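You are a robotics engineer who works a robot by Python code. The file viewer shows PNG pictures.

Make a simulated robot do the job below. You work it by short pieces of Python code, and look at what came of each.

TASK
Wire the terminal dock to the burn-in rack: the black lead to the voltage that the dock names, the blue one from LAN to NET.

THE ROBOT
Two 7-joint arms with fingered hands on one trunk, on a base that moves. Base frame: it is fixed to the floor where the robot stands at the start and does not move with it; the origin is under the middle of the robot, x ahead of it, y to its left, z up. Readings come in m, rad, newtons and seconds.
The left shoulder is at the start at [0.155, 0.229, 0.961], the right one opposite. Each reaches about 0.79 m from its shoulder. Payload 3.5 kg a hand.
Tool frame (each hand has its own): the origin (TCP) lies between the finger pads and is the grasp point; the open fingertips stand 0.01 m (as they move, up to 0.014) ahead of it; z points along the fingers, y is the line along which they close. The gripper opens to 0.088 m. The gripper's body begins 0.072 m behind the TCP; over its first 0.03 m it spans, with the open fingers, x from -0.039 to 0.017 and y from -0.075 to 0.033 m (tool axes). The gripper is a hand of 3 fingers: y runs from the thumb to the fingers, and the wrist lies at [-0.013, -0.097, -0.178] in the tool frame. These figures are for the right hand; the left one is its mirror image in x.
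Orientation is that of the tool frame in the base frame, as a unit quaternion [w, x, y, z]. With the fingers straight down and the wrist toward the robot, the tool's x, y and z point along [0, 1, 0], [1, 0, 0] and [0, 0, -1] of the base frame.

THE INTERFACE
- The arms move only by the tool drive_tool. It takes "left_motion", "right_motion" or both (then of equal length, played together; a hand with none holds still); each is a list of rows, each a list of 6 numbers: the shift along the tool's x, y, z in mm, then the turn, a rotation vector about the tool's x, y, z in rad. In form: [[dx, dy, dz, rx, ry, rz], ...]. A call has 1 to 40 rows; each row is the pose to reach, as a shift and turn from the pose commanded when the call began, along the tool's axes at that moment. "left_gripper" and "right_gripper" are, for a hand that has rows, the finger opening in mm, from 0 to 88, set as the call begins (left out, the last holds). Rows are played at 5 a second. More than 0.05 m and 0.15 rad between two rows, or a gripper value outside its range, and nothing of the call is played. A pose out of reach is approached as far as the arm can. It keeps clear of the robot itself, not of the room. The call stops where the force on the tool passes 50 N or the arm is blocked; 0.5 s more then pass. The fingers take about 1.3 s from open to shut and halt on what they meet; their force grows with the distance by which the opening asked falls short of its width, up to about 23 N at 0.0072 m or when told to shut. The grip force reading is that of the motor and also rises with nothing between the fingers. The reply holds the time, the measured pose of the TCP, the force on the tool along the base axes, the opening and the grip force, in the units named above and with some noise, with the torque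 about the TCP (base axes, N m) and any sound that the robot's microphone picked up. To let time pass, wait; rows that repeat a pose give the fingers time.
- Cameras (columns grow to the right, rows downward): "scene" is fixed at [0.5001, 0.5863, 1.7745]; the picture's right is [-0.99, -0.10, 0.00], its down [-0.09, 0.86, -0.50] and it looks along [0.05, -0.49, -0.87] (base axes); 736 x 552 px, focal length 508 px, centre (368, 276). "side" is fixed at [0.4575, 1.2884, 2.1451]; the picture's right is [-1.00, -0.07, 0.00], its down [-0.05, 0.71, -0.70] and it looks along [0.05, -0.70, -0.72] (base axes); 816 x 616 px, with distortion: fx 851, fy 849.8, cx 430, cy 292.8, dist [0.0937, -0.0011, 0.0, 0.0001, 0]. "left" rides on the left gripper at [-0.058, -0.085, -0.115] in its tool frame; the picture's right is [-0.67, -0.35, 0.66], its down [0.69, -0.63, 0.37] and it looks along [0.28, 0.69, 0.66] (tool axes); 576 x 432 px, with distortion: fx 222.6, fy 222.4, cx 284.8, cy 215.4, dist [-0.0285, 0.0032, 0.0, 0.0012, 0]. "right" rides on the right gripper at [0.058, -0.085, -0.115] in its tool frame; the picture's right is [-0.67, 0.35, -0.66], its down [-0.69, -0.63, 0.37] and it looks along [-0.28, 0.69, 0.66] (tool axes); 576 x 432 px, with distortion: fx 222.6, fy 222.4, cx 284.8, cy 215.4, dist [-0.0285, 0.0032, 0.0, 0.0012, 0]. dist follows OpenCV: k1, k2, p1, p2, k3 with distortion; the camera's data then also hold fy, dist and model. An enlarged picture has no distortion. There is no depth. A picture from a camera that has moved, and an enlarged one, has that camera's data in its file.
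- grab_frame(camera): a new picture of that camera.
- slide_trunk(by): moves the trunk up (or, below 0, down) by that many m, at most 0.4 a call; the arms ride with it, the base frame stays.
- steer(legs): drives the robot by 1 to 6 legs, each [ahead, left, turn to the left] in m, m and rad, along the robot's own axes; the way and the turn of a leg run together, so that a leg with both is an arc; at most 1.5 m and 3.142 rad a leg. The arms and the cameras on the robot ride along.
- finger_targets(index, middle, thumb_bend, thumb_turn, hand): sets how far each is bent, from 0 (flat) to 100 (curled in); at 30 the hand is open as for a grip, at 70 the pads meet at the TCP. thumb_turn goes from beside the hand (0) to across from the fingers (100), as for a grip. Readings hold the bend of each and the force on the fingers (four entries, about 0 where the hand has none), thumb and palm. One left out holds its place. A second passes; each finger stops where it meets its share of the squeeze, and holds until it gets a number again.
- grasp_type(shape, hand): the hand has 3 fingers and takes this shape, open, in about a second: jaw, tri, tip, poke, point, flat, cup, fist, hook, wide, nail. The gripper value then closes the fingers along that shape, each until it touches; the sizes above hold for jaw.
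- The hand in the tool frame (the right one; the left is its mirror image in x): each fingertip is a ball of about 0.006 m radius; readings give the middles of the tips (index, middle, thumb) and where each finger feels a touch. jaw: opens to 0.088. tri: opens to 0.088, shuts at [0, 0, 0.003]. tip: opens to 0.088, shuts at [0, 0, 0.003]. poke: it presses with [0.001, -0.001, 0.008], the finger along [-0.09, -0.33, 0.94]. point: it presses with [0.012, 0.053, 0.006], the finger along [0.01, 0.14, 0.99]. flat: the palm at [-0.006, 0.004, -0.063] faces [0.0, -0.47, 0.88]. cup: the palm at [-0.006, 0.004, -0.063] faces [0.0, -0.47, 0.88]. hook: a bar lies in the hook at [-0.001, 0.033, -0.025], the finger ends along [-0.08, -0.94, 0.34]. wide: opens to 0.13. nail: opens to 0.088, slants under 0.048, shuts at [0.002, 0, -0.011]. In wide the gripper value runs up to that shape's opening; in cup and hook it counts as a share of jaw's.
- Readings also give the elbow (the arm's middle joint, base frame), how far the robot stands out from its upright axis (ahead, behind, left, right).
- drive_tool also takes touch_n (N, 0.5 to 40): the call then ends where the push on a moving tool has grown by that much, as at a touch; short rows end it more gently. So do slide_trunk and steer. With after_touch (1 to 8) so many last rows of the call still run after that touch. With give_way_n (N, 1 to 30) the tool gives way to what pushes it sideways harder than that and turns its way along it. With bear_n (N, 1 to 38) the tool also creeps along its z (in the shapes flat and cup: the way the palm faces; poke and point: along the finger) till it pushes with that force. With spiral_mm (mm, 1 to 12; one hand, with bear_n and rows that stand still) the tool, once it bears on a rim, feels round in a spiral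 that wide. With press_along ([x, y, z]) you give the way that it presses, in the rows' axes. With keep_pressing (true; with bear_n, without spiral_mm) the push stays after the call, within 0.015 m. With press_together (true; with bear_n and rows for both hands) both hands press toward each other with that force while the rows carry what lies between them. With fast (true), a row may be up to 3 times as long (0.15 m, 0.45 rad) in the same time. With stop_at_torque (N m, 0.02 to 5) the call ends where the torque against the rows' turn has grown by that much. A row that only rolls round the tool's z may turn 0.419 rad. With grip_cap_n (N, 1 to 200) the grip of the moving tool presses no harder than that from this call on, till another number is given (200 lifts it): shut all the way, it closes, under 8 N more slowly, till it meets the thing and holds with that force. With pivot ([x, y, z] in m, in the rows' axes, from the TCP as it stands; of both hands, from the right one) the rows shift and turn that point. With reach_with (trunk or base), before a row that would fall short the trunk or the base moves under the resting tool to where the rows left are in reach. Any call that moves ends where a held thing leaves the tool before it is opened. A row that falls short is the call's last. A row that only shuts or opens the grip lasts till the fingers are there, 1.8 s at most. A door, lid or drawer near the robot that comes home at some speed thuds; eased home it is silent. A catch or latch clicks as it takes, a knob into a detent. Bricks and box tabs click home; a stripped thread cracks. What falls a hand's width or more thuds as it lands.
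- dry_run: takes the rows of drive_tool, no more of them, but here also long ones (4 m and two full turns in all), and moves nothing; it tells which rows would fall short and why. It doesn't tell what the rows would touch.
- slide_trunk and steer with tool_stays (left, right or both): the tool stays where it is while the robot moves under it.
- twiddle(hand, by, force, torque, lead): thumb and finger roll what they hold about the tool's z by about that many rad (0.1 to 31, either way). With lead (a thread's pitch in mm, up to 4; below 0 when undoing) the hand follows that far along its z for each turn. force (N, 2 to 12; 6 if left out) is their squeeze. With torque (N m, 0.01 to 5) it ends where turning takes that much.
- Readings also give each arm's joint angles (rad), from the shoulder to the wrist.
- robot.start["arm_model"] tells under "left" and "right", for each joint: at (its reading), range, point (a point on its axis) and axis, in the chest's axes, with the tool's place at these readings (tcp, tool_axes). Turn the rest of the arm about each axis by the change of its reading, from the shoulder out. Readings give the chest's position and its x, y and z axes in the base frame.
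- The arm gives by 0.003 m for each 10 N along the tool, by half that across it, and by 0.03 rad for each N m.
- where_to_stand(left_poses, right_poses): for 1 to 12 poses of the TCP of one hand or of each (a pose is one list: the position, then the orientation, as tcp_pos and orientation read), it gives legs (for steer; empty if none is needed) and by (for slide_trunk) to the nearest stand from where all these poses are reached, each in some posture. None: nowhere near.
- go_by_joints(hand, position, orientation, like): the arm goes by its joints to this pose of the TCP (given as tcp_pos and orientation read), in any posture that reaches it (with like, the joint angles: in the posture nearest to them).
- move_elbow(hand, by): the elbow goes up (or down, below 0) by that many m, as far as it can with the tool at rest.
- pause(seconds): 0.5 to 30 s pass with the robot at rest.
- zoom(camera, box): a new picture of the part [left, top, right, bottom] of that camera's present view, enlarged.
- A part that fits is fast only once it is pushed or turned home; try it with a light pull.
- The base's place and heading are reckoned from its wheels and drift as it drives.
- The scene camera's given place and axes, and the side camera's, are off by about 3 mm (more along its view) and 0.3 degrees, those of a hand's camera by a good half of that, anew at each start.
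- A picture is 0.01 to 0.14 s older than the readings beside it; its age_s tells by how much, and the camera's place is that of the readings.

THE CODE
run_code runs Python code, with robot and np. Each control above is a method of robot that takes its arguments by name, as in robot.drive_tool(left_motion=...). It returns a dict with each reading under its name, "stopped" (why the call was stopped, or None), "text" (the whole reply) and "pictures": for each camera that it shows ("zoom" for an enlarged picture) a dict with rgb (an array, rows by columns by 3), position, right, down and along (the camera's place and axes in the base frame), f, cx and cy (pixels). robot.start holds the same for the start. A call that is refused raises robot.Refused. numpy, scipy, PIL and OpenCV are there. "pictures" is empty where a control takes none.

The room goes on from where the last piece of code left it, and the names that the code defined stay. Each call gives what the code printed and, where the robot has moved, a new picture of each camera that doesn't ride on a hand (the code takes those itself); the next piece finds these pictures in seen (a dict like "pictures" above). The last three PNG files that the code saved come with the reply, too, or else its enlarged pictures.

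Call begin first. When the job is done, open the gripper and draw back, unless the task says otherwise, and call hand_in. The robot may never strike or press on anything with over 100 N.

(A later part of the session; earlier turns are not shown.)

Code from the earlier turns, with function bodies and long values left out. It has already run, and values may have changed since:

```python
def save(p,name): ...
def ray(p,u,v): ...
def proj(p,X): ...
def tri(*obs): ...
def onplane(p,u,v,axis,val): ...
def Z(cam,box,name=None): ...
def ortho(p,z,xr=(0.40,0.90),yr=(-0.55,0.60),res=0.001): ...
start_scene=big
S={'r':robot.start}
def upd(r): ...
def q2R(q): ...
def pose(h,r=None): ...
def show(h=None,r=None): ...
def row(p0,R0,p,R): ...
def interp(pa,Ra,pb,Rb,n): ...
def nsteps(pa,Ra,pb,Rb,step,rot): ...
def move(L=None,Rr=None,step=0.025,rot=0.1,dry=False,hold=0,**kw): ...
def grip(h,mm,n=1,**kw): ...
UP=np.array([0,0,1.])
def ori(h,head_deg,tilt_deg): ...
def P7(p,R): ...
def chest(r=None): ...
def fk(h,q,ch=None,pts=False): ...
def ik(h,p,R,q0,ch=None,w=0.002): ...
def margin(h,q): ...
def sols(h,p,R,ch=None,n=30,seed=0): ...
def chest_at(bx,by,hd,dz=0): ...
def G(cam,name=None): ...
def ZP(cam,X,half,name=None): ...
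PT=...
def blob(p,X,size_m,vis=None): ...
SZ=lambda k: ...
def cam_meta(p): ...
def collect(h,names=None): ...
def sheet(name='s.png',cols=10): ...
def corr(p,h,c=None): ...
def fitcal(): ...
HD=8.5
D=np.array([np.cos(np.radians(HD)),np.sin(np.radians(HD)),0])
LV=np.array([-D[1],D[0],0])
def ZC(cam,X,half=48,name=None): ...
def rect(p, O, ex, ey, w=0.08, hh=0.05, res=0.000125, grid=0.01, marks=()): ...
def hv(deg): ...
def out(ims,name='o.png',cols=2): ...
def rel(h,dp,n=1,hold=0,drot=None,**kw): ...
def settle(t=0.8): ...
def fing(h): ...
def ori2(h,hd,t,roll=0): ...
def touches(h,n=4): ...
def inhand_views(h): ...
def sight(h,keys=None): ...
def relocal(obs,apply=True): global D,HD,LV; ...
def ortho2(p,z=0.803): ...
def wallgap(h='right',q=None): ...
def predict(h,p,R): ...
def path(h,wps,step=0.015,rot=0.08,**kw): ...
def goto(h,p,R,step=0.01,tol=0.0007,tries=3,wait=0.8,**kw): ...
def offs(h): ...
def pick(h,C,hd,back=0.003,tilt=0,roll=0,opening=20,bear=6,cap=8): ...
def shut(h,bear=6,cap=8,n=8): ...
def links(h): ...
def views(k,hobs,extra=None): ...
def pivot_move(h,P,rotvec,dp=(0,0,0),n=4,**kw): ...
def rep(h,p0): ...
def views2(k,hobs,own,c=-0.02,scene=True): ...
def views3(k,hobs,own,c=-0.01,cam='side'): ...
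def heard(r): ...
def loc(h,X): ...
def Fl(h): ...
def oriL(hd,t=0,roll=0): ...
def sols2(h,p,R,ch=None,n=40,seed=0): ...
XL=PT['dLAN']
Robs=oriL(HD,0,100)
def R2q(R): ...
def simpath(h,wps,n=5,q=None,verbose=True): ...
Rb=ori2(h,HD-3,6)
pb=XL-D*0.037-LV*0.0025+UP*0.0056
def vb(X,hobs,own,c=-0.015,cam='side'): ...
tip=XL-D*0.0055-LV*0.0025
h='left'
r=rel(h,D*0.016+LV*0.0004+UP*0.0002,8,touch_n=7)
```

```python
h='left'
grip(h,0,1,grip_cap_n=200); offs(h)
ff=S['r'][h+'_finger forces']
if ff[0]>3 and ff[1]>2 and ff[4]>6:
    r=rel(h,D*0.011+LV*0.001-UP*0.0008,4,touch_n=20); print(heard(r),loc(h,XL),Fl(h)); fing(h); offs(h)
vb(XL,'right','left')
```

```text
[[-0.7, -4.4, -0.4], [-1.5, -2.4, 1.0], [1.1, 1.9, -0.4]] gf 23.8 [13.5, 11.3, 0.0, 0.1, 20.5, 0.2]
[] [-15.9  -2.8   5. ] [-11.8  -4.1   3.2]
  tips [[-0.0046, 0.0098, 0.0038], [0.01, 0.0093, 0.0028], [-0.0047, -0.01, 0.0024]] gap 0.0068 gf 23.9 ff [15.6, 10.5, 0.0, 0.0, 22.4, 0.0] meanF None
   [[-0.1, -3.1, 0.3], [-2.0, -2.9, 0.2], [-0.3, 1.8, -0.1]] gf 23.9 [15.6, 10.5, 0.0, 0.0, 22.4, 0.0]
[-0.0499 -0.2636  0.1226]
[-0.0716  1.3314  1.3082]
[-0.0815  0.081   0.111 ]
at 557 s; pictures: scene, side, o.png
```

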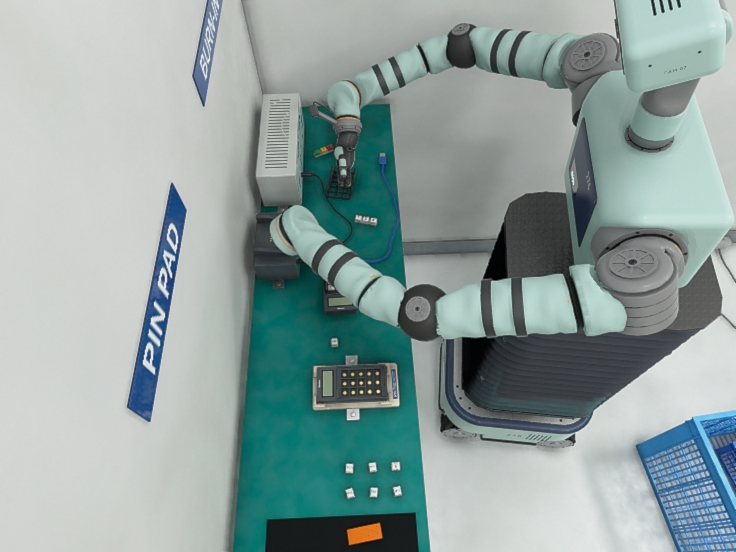

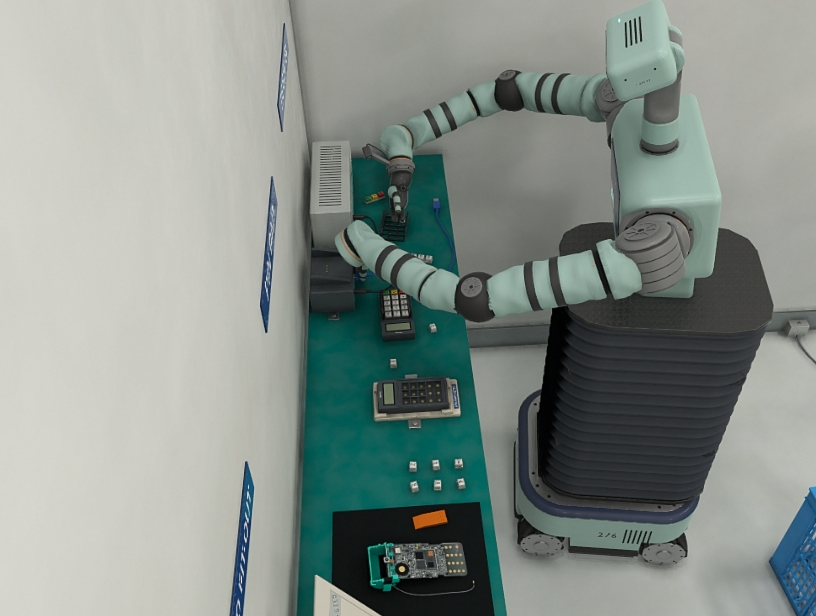

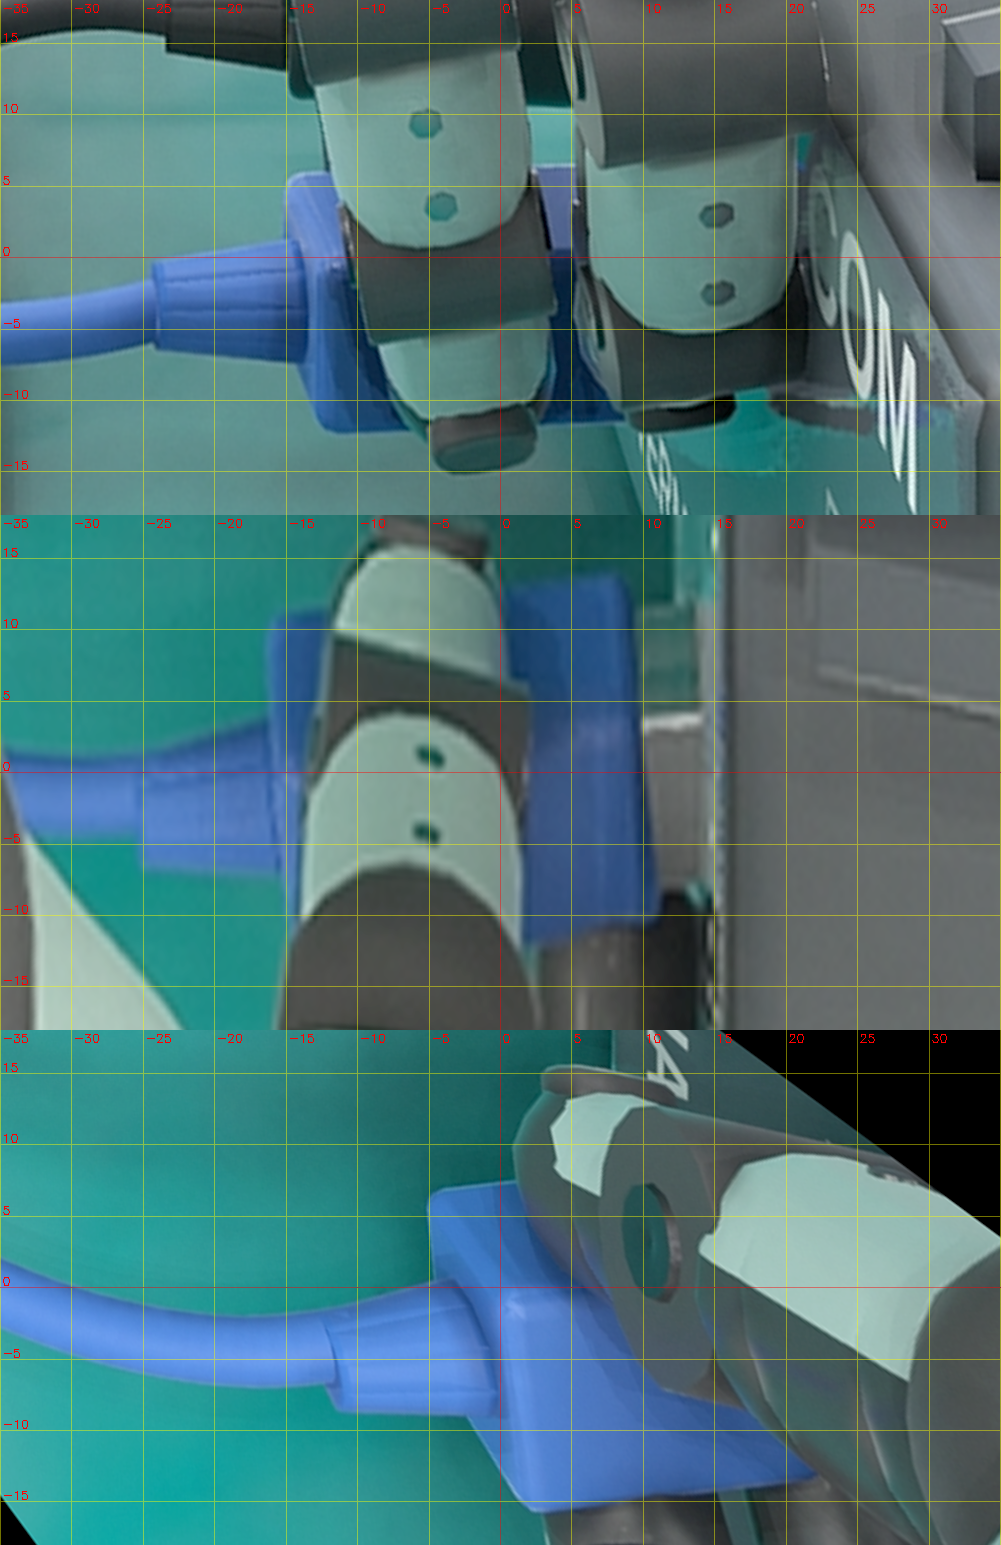

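```python
h='left'
r=rel(h,-D*0.004+LV*0.0005,2,grip_cap_n=12); print(heard(r),loc(h,XL),Fl(h))
grip(h,26,4); settle(0.5); print(loc(h,XL),Fl(h))
Rg=ori2(h,HD,14,0)
pg=XL-D*0.0265-LV*0.0015+UP*0.0022
goto(h,pg,Rg,step=0.004,touch_n=4,tries=2); print(loc(h,XL),Fl(h)); fing(h)
vb(XL,'right','left')
```

```text
[] [-15.8  -3.2   4.8] [-4.9 -4.5  1.1]
[-16.6  -2.    5.5] [0.7 0.5 0.3]
[-25.5  -1.    4. ] [-0.1  0.3 -0.2]
  tips [[-0.0051, 0.0191, 0.0041], [0.0089, 0.0189, 0.0036], [-0.0002, -0.0205, 0.0029]] gap 0.0234 gf 0.0 ff [0.0, 0.0, 0.0, 0.1, 0.1, 0.0] meanF [-0.42, -0.12, -0.15]
[-0.0486 -0.2623  0.122 ]
[-0.0716  1.3314  1.3082]
[-0.1098  0.0788  0.0987]
at 565 s; pictures: scene, side, o.png
```

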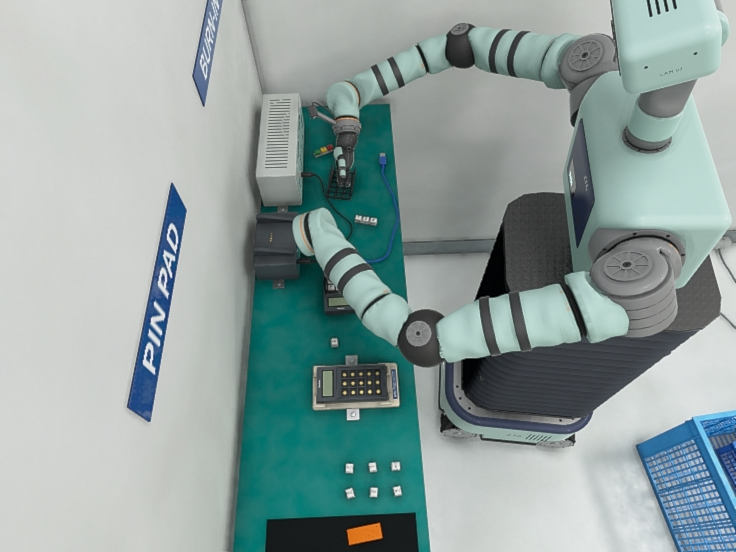

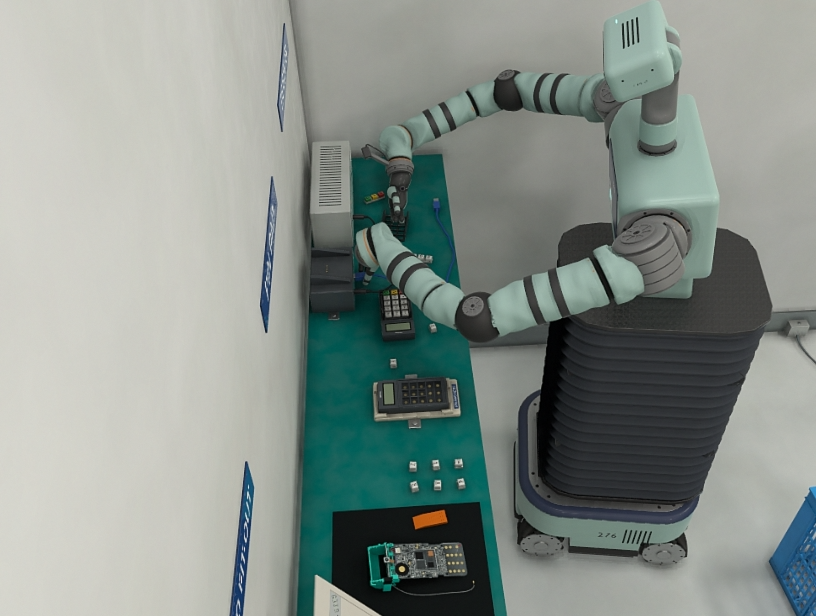

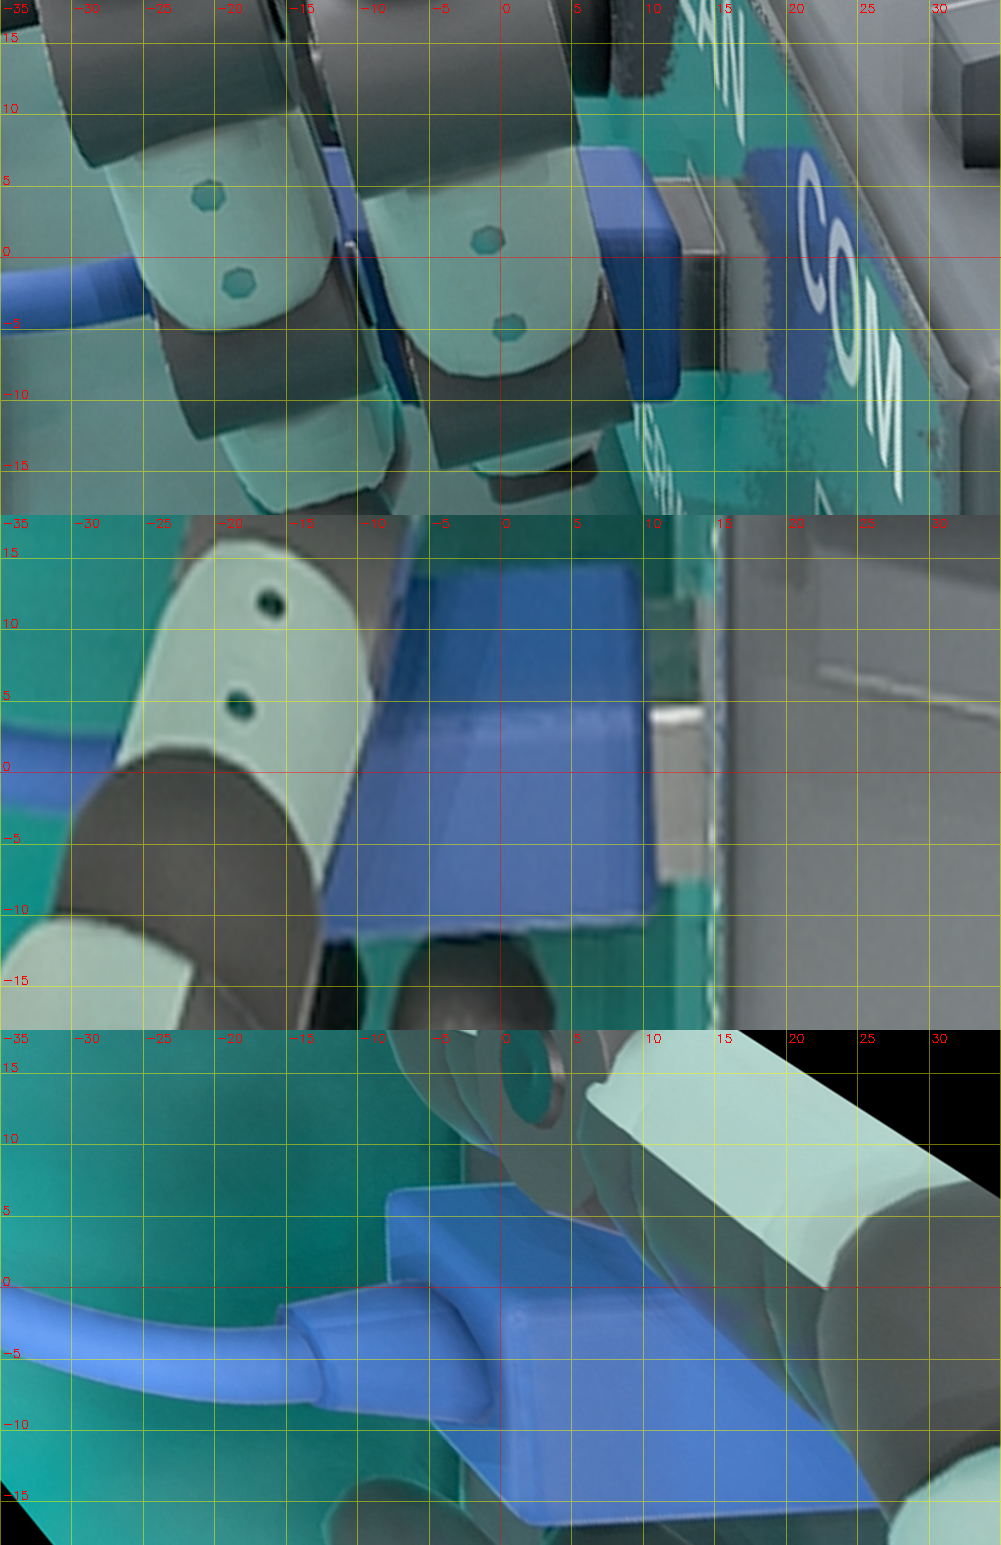

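```python
h='left'
rel(h,-UP*0.0012-D*0.0005-LV*0.0007,1); settle(0.5)
grip(h,0,3,grip_cap_n=12); settle(0.5); print(loc(h,XL),Fl(h)); fing(h); offs(h)
vb(XL,'right','left')
```

```text
[-25.9  -3.    1.4] [0.3 0.7 0. ]
  tips [[-0.0046, 0.0098, 0.0039], [0.0097, 0.0096, 0.0029], [-0.0017, -0.0117, 0.0015]] gap 0.0108 gf 11.3 ff [7.3, 4.1, 0.1, 0.0, 11.1, 0.0] meanF [0.03, -0.05, -0.02]
   [[0.7, -2.8, -1.4], [-0.5, -3.6, -0.1], [3.1, 3.8, 0.2]] gf 11.3 [7.3, 4.1, 0.1, 0.0, 11.1, 0.0]
[-0.0486 -0.2623  0.122 ]
[-0.0716  1.3314  1.3082]
[-0.1101  0.0793  0.0986]
at 568 s; pictures: scene, side, o.png
```

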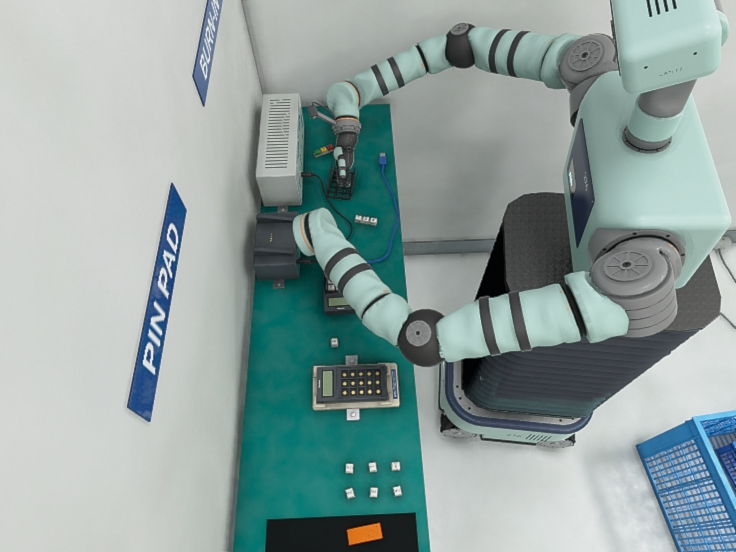

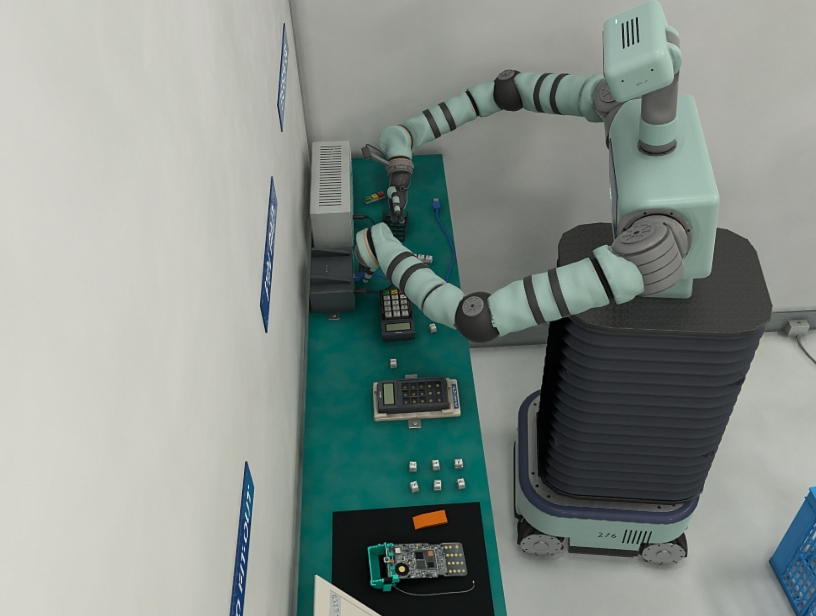

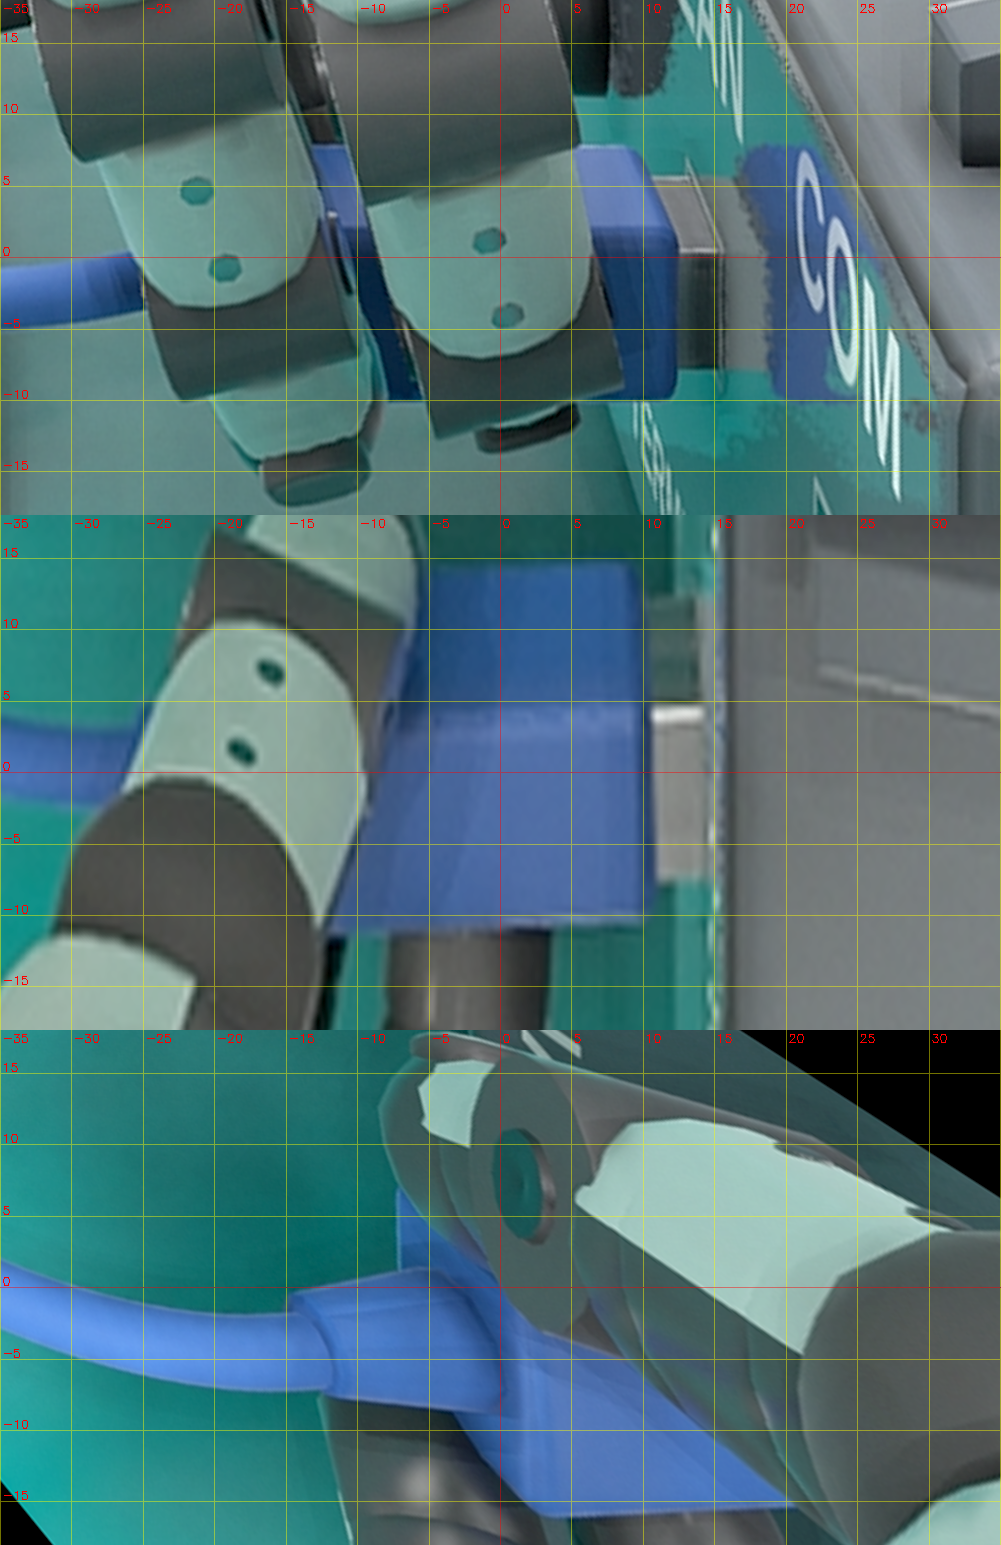

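```python
h='left'
r=rel(h,D*0.002+LV*0.0012,1,grip_cap_n=200); print(heard(r),loc(h,XL),Fl(h)); offs(h)
ff=S['r'][h+'_finger forces']
if ff[4]>6:
    r=rel(h,D*0.009+LV*0.003,3,touch_n=20); print(heard(r),loc(h,XL),Fl(h)); fing(h); offs(h)
vb(XL,'right','left')
```

```text
[] [-26.4  -2.4   0.7] [-2.7 -0.8  0.7]
   [[2.1, -2.6, -0.9], [-0.3, -2.6, -0.6], [0.4, 3.9, 0.2]] gf 23.4 [13.2, 9.0, 0.0, 0.0, 18.9, 0.1]
['heard: snap'] [-22.9   0.1   1. ] [-18.   -3.8  -0.3]
  tips [[-0.0082, 0.0067, 0.0025], [0.0099, 0.0126, 0.0038], [-0.0006, -0.0097, 0.0021]] gap 0.0071 gf 23.2 ff [20.3, 11.9, 0.1, 0.0, 20.5, 0.1] meanF None
   [[0.6, -1.8, 0.4], [0.3, -3.8, -0.7], [-0.4, 3.2, 0.3]] gf 23.2 [20.3, 11.9, 0.1, 0.0, 20.5, 0.1]
[-0.0508 -0.2633  0.1226]
[-0.0716  1.3314  1.3082]
[-0.1044  0.082   0.0989]
at 570 s; pictures: scene, side, o.png
```

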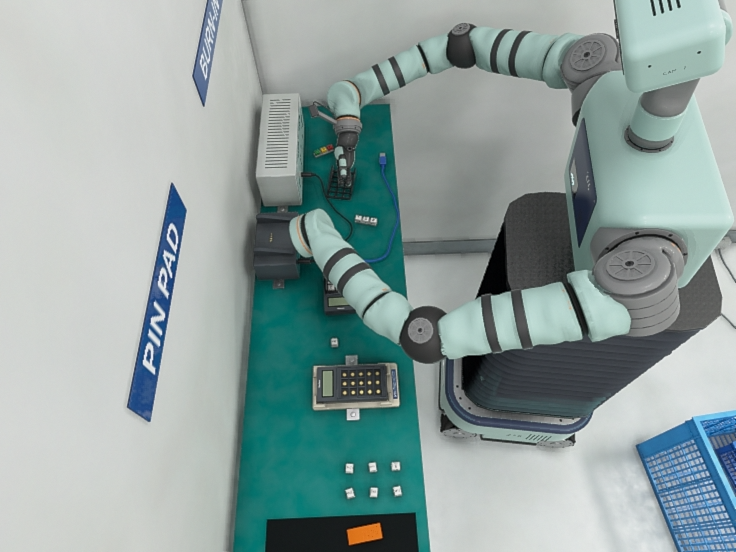

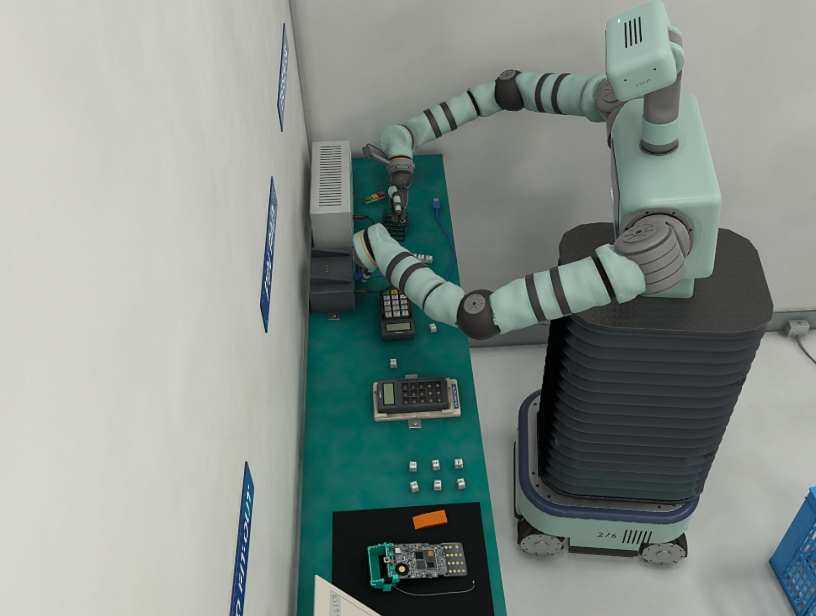

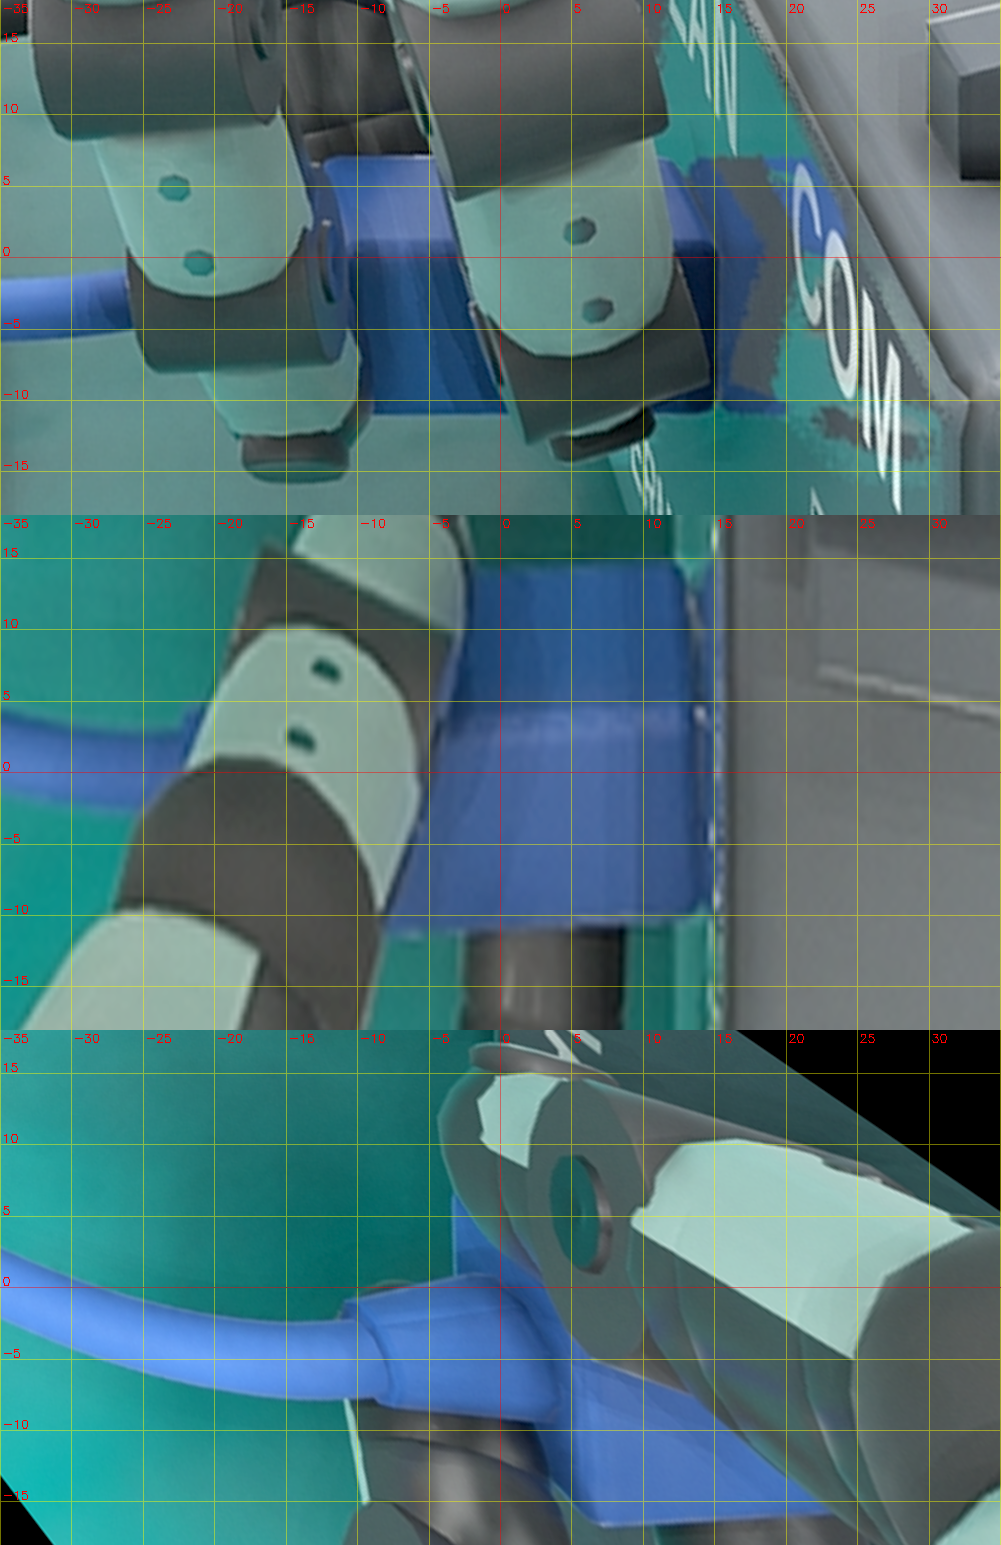

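```python
h='left'
r=rel(h,-D*0.005-LV*0.0018,2,hold=2,grip_cap_n=12); print(heard(r),loc(h,XL),Fl(h))
for i in range(5):
    r=rel(h,-D*0.0008,1,hold=2); print(heard(r),loc(h,XL),Fl(h),S['r']['left_finger forces'])
    if Fl(h)[0]>1.8: break
grip(h,26,4); rel(h,-D*0.004+UP*0.04,4); settle(0.6); show(h)
vb(XL,'right','left')
```

```text
[] [-24.3  -0.8   0.6] [-11.6   0.6  -0.1]
[] [-24.8  -0.7   0.6] [-7.9 -1.1  0.4] [16.9, 6.7, 0.1, 0.0, 11.5, 0.0]
[] [-24.6  -0.4   1.1] [-6.  -1.2  0.3] [15.4, 6.9, 0.0, 0.0, 11.3, 0.1]
[] [-24.6  -0.3   1.1] [-5.9 -1.8  1.1] [15.3, 6.9, 0.1, 0.0, 11.3, 0.0]
[] [-25.1  -0.1   1.1] [-2.8 -1.2  0.7] [13.3, 7.3, 0.0, 0.0, 11.2, 0.1]
[] [-25.    0.1   1.4] [ 0.7 -0.5 -0.5] [11.0, 6.7, 0.0, 0.0, 11.5, 0.0]
left p [ 0.6945 -0.0211  0.8789] x [0.959 0.144 0.243] y [ 0.149 -0.989 -0.002] F [-0.7, -0.1, 0.1] gap 0.0261 gf 0.0 ff [0.0, 0.0, 0.0, 0.0, 0.1, 0.0]
[-0.0492 -0.2619  0.1224]
[-0.0716  1.3314  1.3082]
[-0.1135  0.0818  0.1395]
at 579 s; pictures: scene, side, o.png
```

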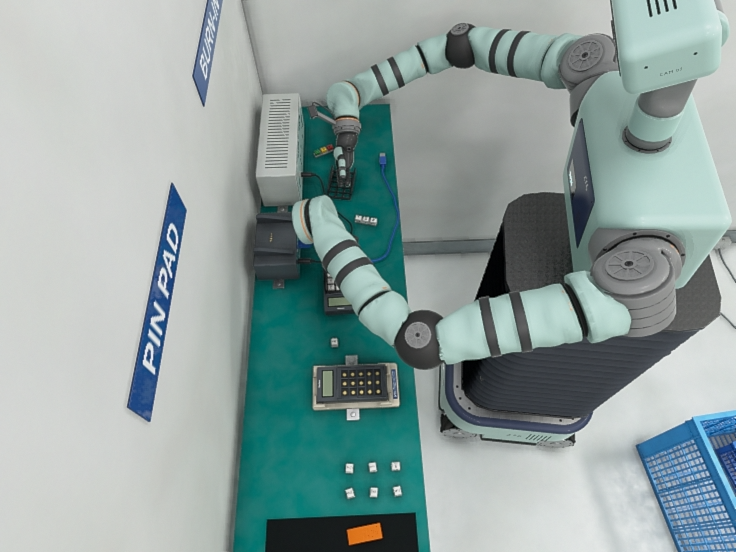

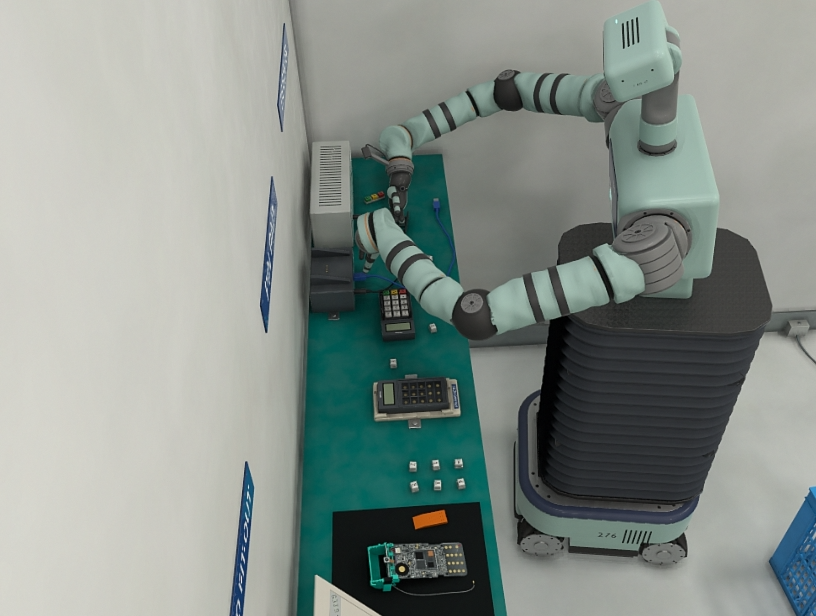

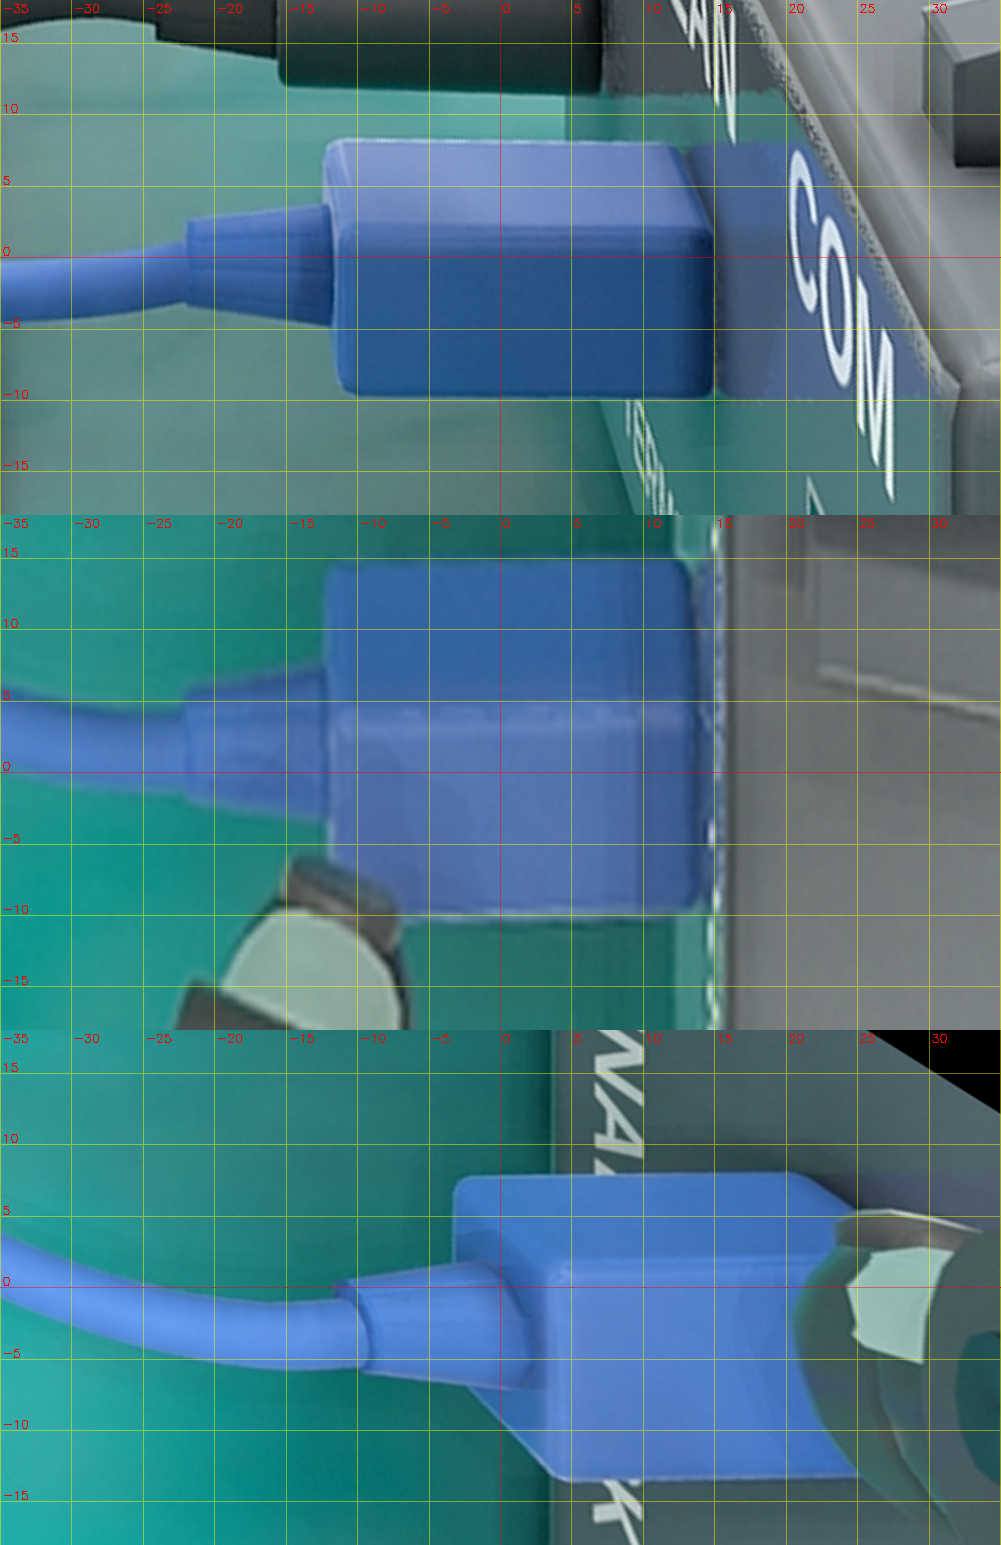

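```python
path('left',[([0.66,0.0,0.98],None),([0.58,0.20,1.05],ori2('left',30,10))],step=0.02); links('left')
st=[(np.array([0.60,-0.12,0.97]),Robs),(np.array([0.58,-0.22,0.99]),oriL(HD,0,55)),(np.array([0.60,-0.36,0.95]),oriL(HD,15,10))]
print(simpath('right',st))
p=G('scene'); out([ortho(start_scene,0.803,xr=(0.44,0.82),yr=(-0.48,0.22),res=0.0006),ortho(p,0.803,xr=(0.44,0.82),yr=(-0.48,0.22),res=0.0006)],cols=1)
```

```text
left q [ 1.24  1.43 -0.81  2.01  2.02 -1.24  0.14] elbow [0.3158, 0.4756, 1.1815] fore [0.391 0.425 1.198] wrist [0.512 0.275 1.228] wallgap 0.693
[ 0.6  -0.12  0.97] [ 1.15  1.06 -1.13  1.5  -0.93  1.2  -1.83] e 0.0000 m 1.02 elbow [ 0.38 -0.46  1.09] wrist [ 0.62 -0.31  1.03] min wg 0.05
[ 0.58 -0.22  0.99] [ 1.59  1.33 -1.42  1.76 -1.57  1.48 -1.45] e 0.0000 m 0.76 elbow [ 0.35 -0.48  1.21] wrist [ 0.58 -0.31  1.17] min wg 0.031
[ 0.6  -0.36  0.95] [ 1.72  1.41 -1.72  1.99 -2.46  1.66 -1.13] e 0.0000 m 0.41 elbow [ 0.34 -0.49  1.23] wrist [ 0.53 -0.31  1.13] min wg 0.025
0.025
at 583 s; pictures: scene, side, o.png
```

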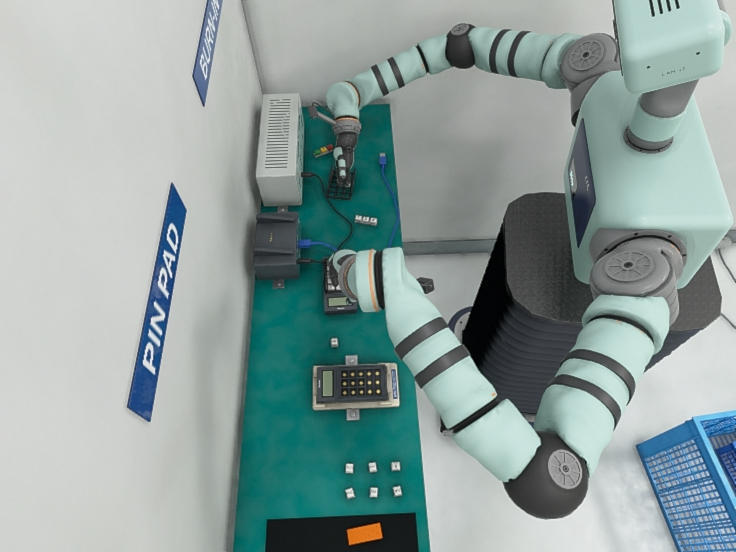

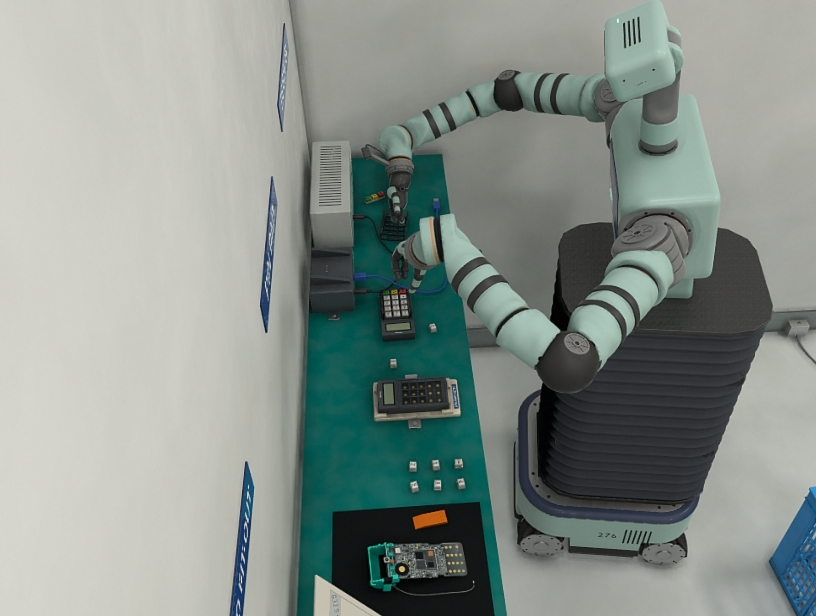

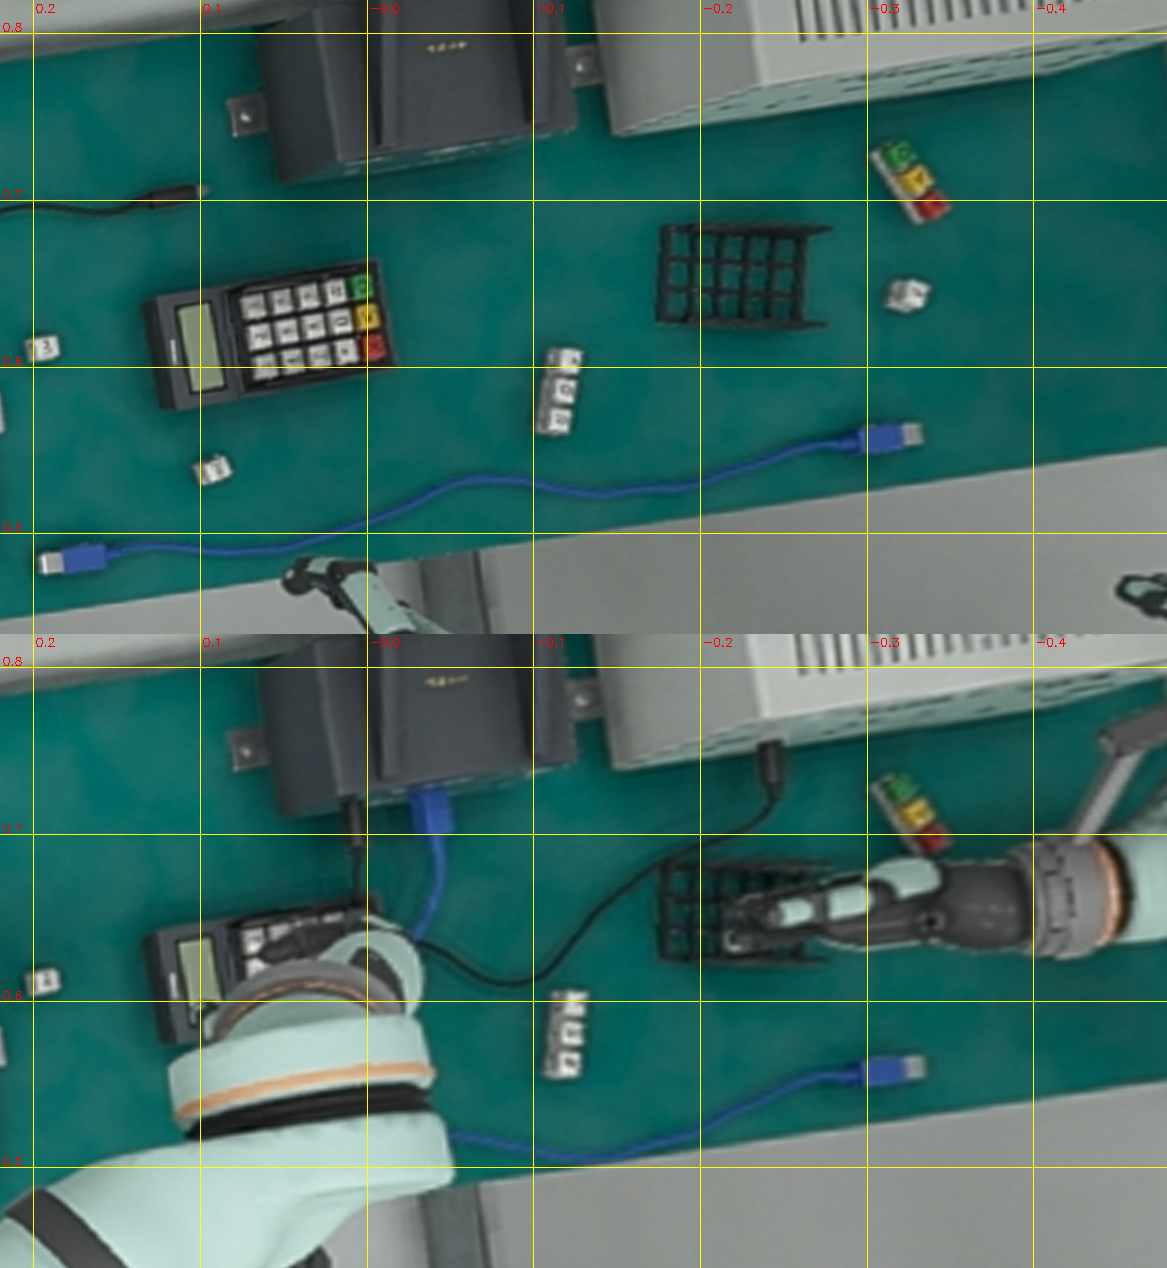

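```python
move(Rr=(np.array([0.62,-0.14,0.96]),Robs),step=0.015); links('right')
r=upd(robot.steer(legs=[[0.0,0.06,0.0]])); print(r['stopped'],r['robot x, y, heading']); links('right'); show('right')
st=[(np.array([0.60,-0.20,1.0]),oriL(HD,0,55)),(np.array([0.66,-0.36,0.95]),oriL(HD,25,10))]
print(simpath('right',st))
st2=[(np.array([0.60,-0.33,0.95]),oriL(-40,10,0)),(np.array([0.56,-0.30,0.88]),oriL(-82,4,0)),(np.array([0.56,-0.30,0.812]),oriL(-82,4,0)),(np.array([0.56,-0.28,1.05]),oriL(-60,4,0)),(np.array([0.68,-0.38,0.95]),oriL(HD,4,0)),(PT['rNET']-D*0.018,oriL(HD,4,0))]
print(simpath('right',st+st2))
```

```text
right q [ 1.14  1.04 -1.13  1.38 -0.95  1.3  -1.93] elbow [0.3809, -0.4587, 1.0863] fore [ 0.47  -0.435  1.064] wrist [ 0.63  -0.332  1.025] wallgap 0.054
None [0.0904, 0.0426, 0.009]
right q [ 1.15  1.04 -1.13  1.38 -0.95  1.3  -1.93] elbow [0.3801, -0.3994, 1.0884] fore [ 0.472 -0.373  1.066] wrist [ 0.632 -0.27   1.027] wallgap 0.115
right p [ 0.6199 -0.0784  0.9579] x [ 0.989  0.146 -0.   ] y [-0.025  0.169 -0.985] F [-0.5, 0.3, 0.3] gap 0.0051 gf 0.1 ff [0.0, 0.0, 0.0, 0.0, 0.1, 0.1]
[ 0.6 -0.2  1. ] [ 1.57  1.36 -1.41  1.63 -1.56  1.58 -1.64] e 0.0000 m 0.89 elbow [ 0.35 -0.43  1.21] wrist [ 0.6  -0.29  1.18] min wg 0.088
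[ 0.66 -0.36  0.95] [ 1.55  1.46 -1.59  1.8  -2.5   1.4  -1.13] e 0.0000 m 0.36 elbow [ 0.32 -0.45  1.21] wrist [ 0.56 -0.31  1.12] min wg 0.074
0.074
[ 0.6 -0.2  1. ] [ 1.57  1.36 -1.41  1.63 -1.56  1.58 -1.64] e 0.0000 m 0.89 elbow [ 0.35 -0.43  1.21] wrist [ 0.6  -0.29  1.18] min wg 0.088
[ 0.66 -0.36  0.95] [ 1.55  1.46 -1.59  1.8  -2.5   1.4  -1.13] e 0.0000 m 0.36 elbow [ 0.32 -0.45  1.21] wrist [ 0.56 -0.31  1.12] min wg 0.074
[ 0.6  -0.33  0.95] [ 1.75  1.12 -1.79  1.52 -2.38  2.27 -0.94] e 0.0000 m 0.48 elbow [ 0.4  -0.37  1.22] wrist [ 0.63 -0.23  1.12] min wg 0.074
[ 0.56 -0.3   0.88] [ 1.45  1.05 -1.53  1.31 -2.14  2.35 -0.45] e 0.0000 m 0.51 elbow [ 0.41 -0.38  1.15] wrist [ 0.65 -0.26  1.06] min wg 0.074
[ 0.56  -0.3    0.812] [ 1.32  0.95 -1.5   1.19 -2.15  2.22 -0.41] e 0.0000 m 0.64 elbow [ 0.41 -0.37  1.1 ] wrist [ 0.65 -0.26  0.99] min wg 0.074
[ 0.56 -0.28  1.05] [ 2.01  1.13 -1.86  1.49 -2.2   2.64 -0.95] e 0.0000 m 0.22 elbow [ 0.39 -0.36  1.28] wrist [ 0.63 -0.21  1.23] min wg 0.074
[ 0.68 -0.38  0.95] [ 1.74  1.18 -1.82  1.41 -2.4   1.7  -1.56] e 0.0000 m 0.47 elbow [ 0.39 -0.39  1.22] wrist [ 0.64 -0.29  1.13] min wg 0.074
[ 0.759 -0.388  0.836] [ 1.45  0.7  -1.71  0.55 -2.27  1.41 -1.75] e 0.0000 m 0.51 elbow [ 0.45 -0.29  1.1 ] wrist [ 0.72 -0.3   1.01] min wg 0.074
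0.074
at 586 s; pictures: scene, side
```

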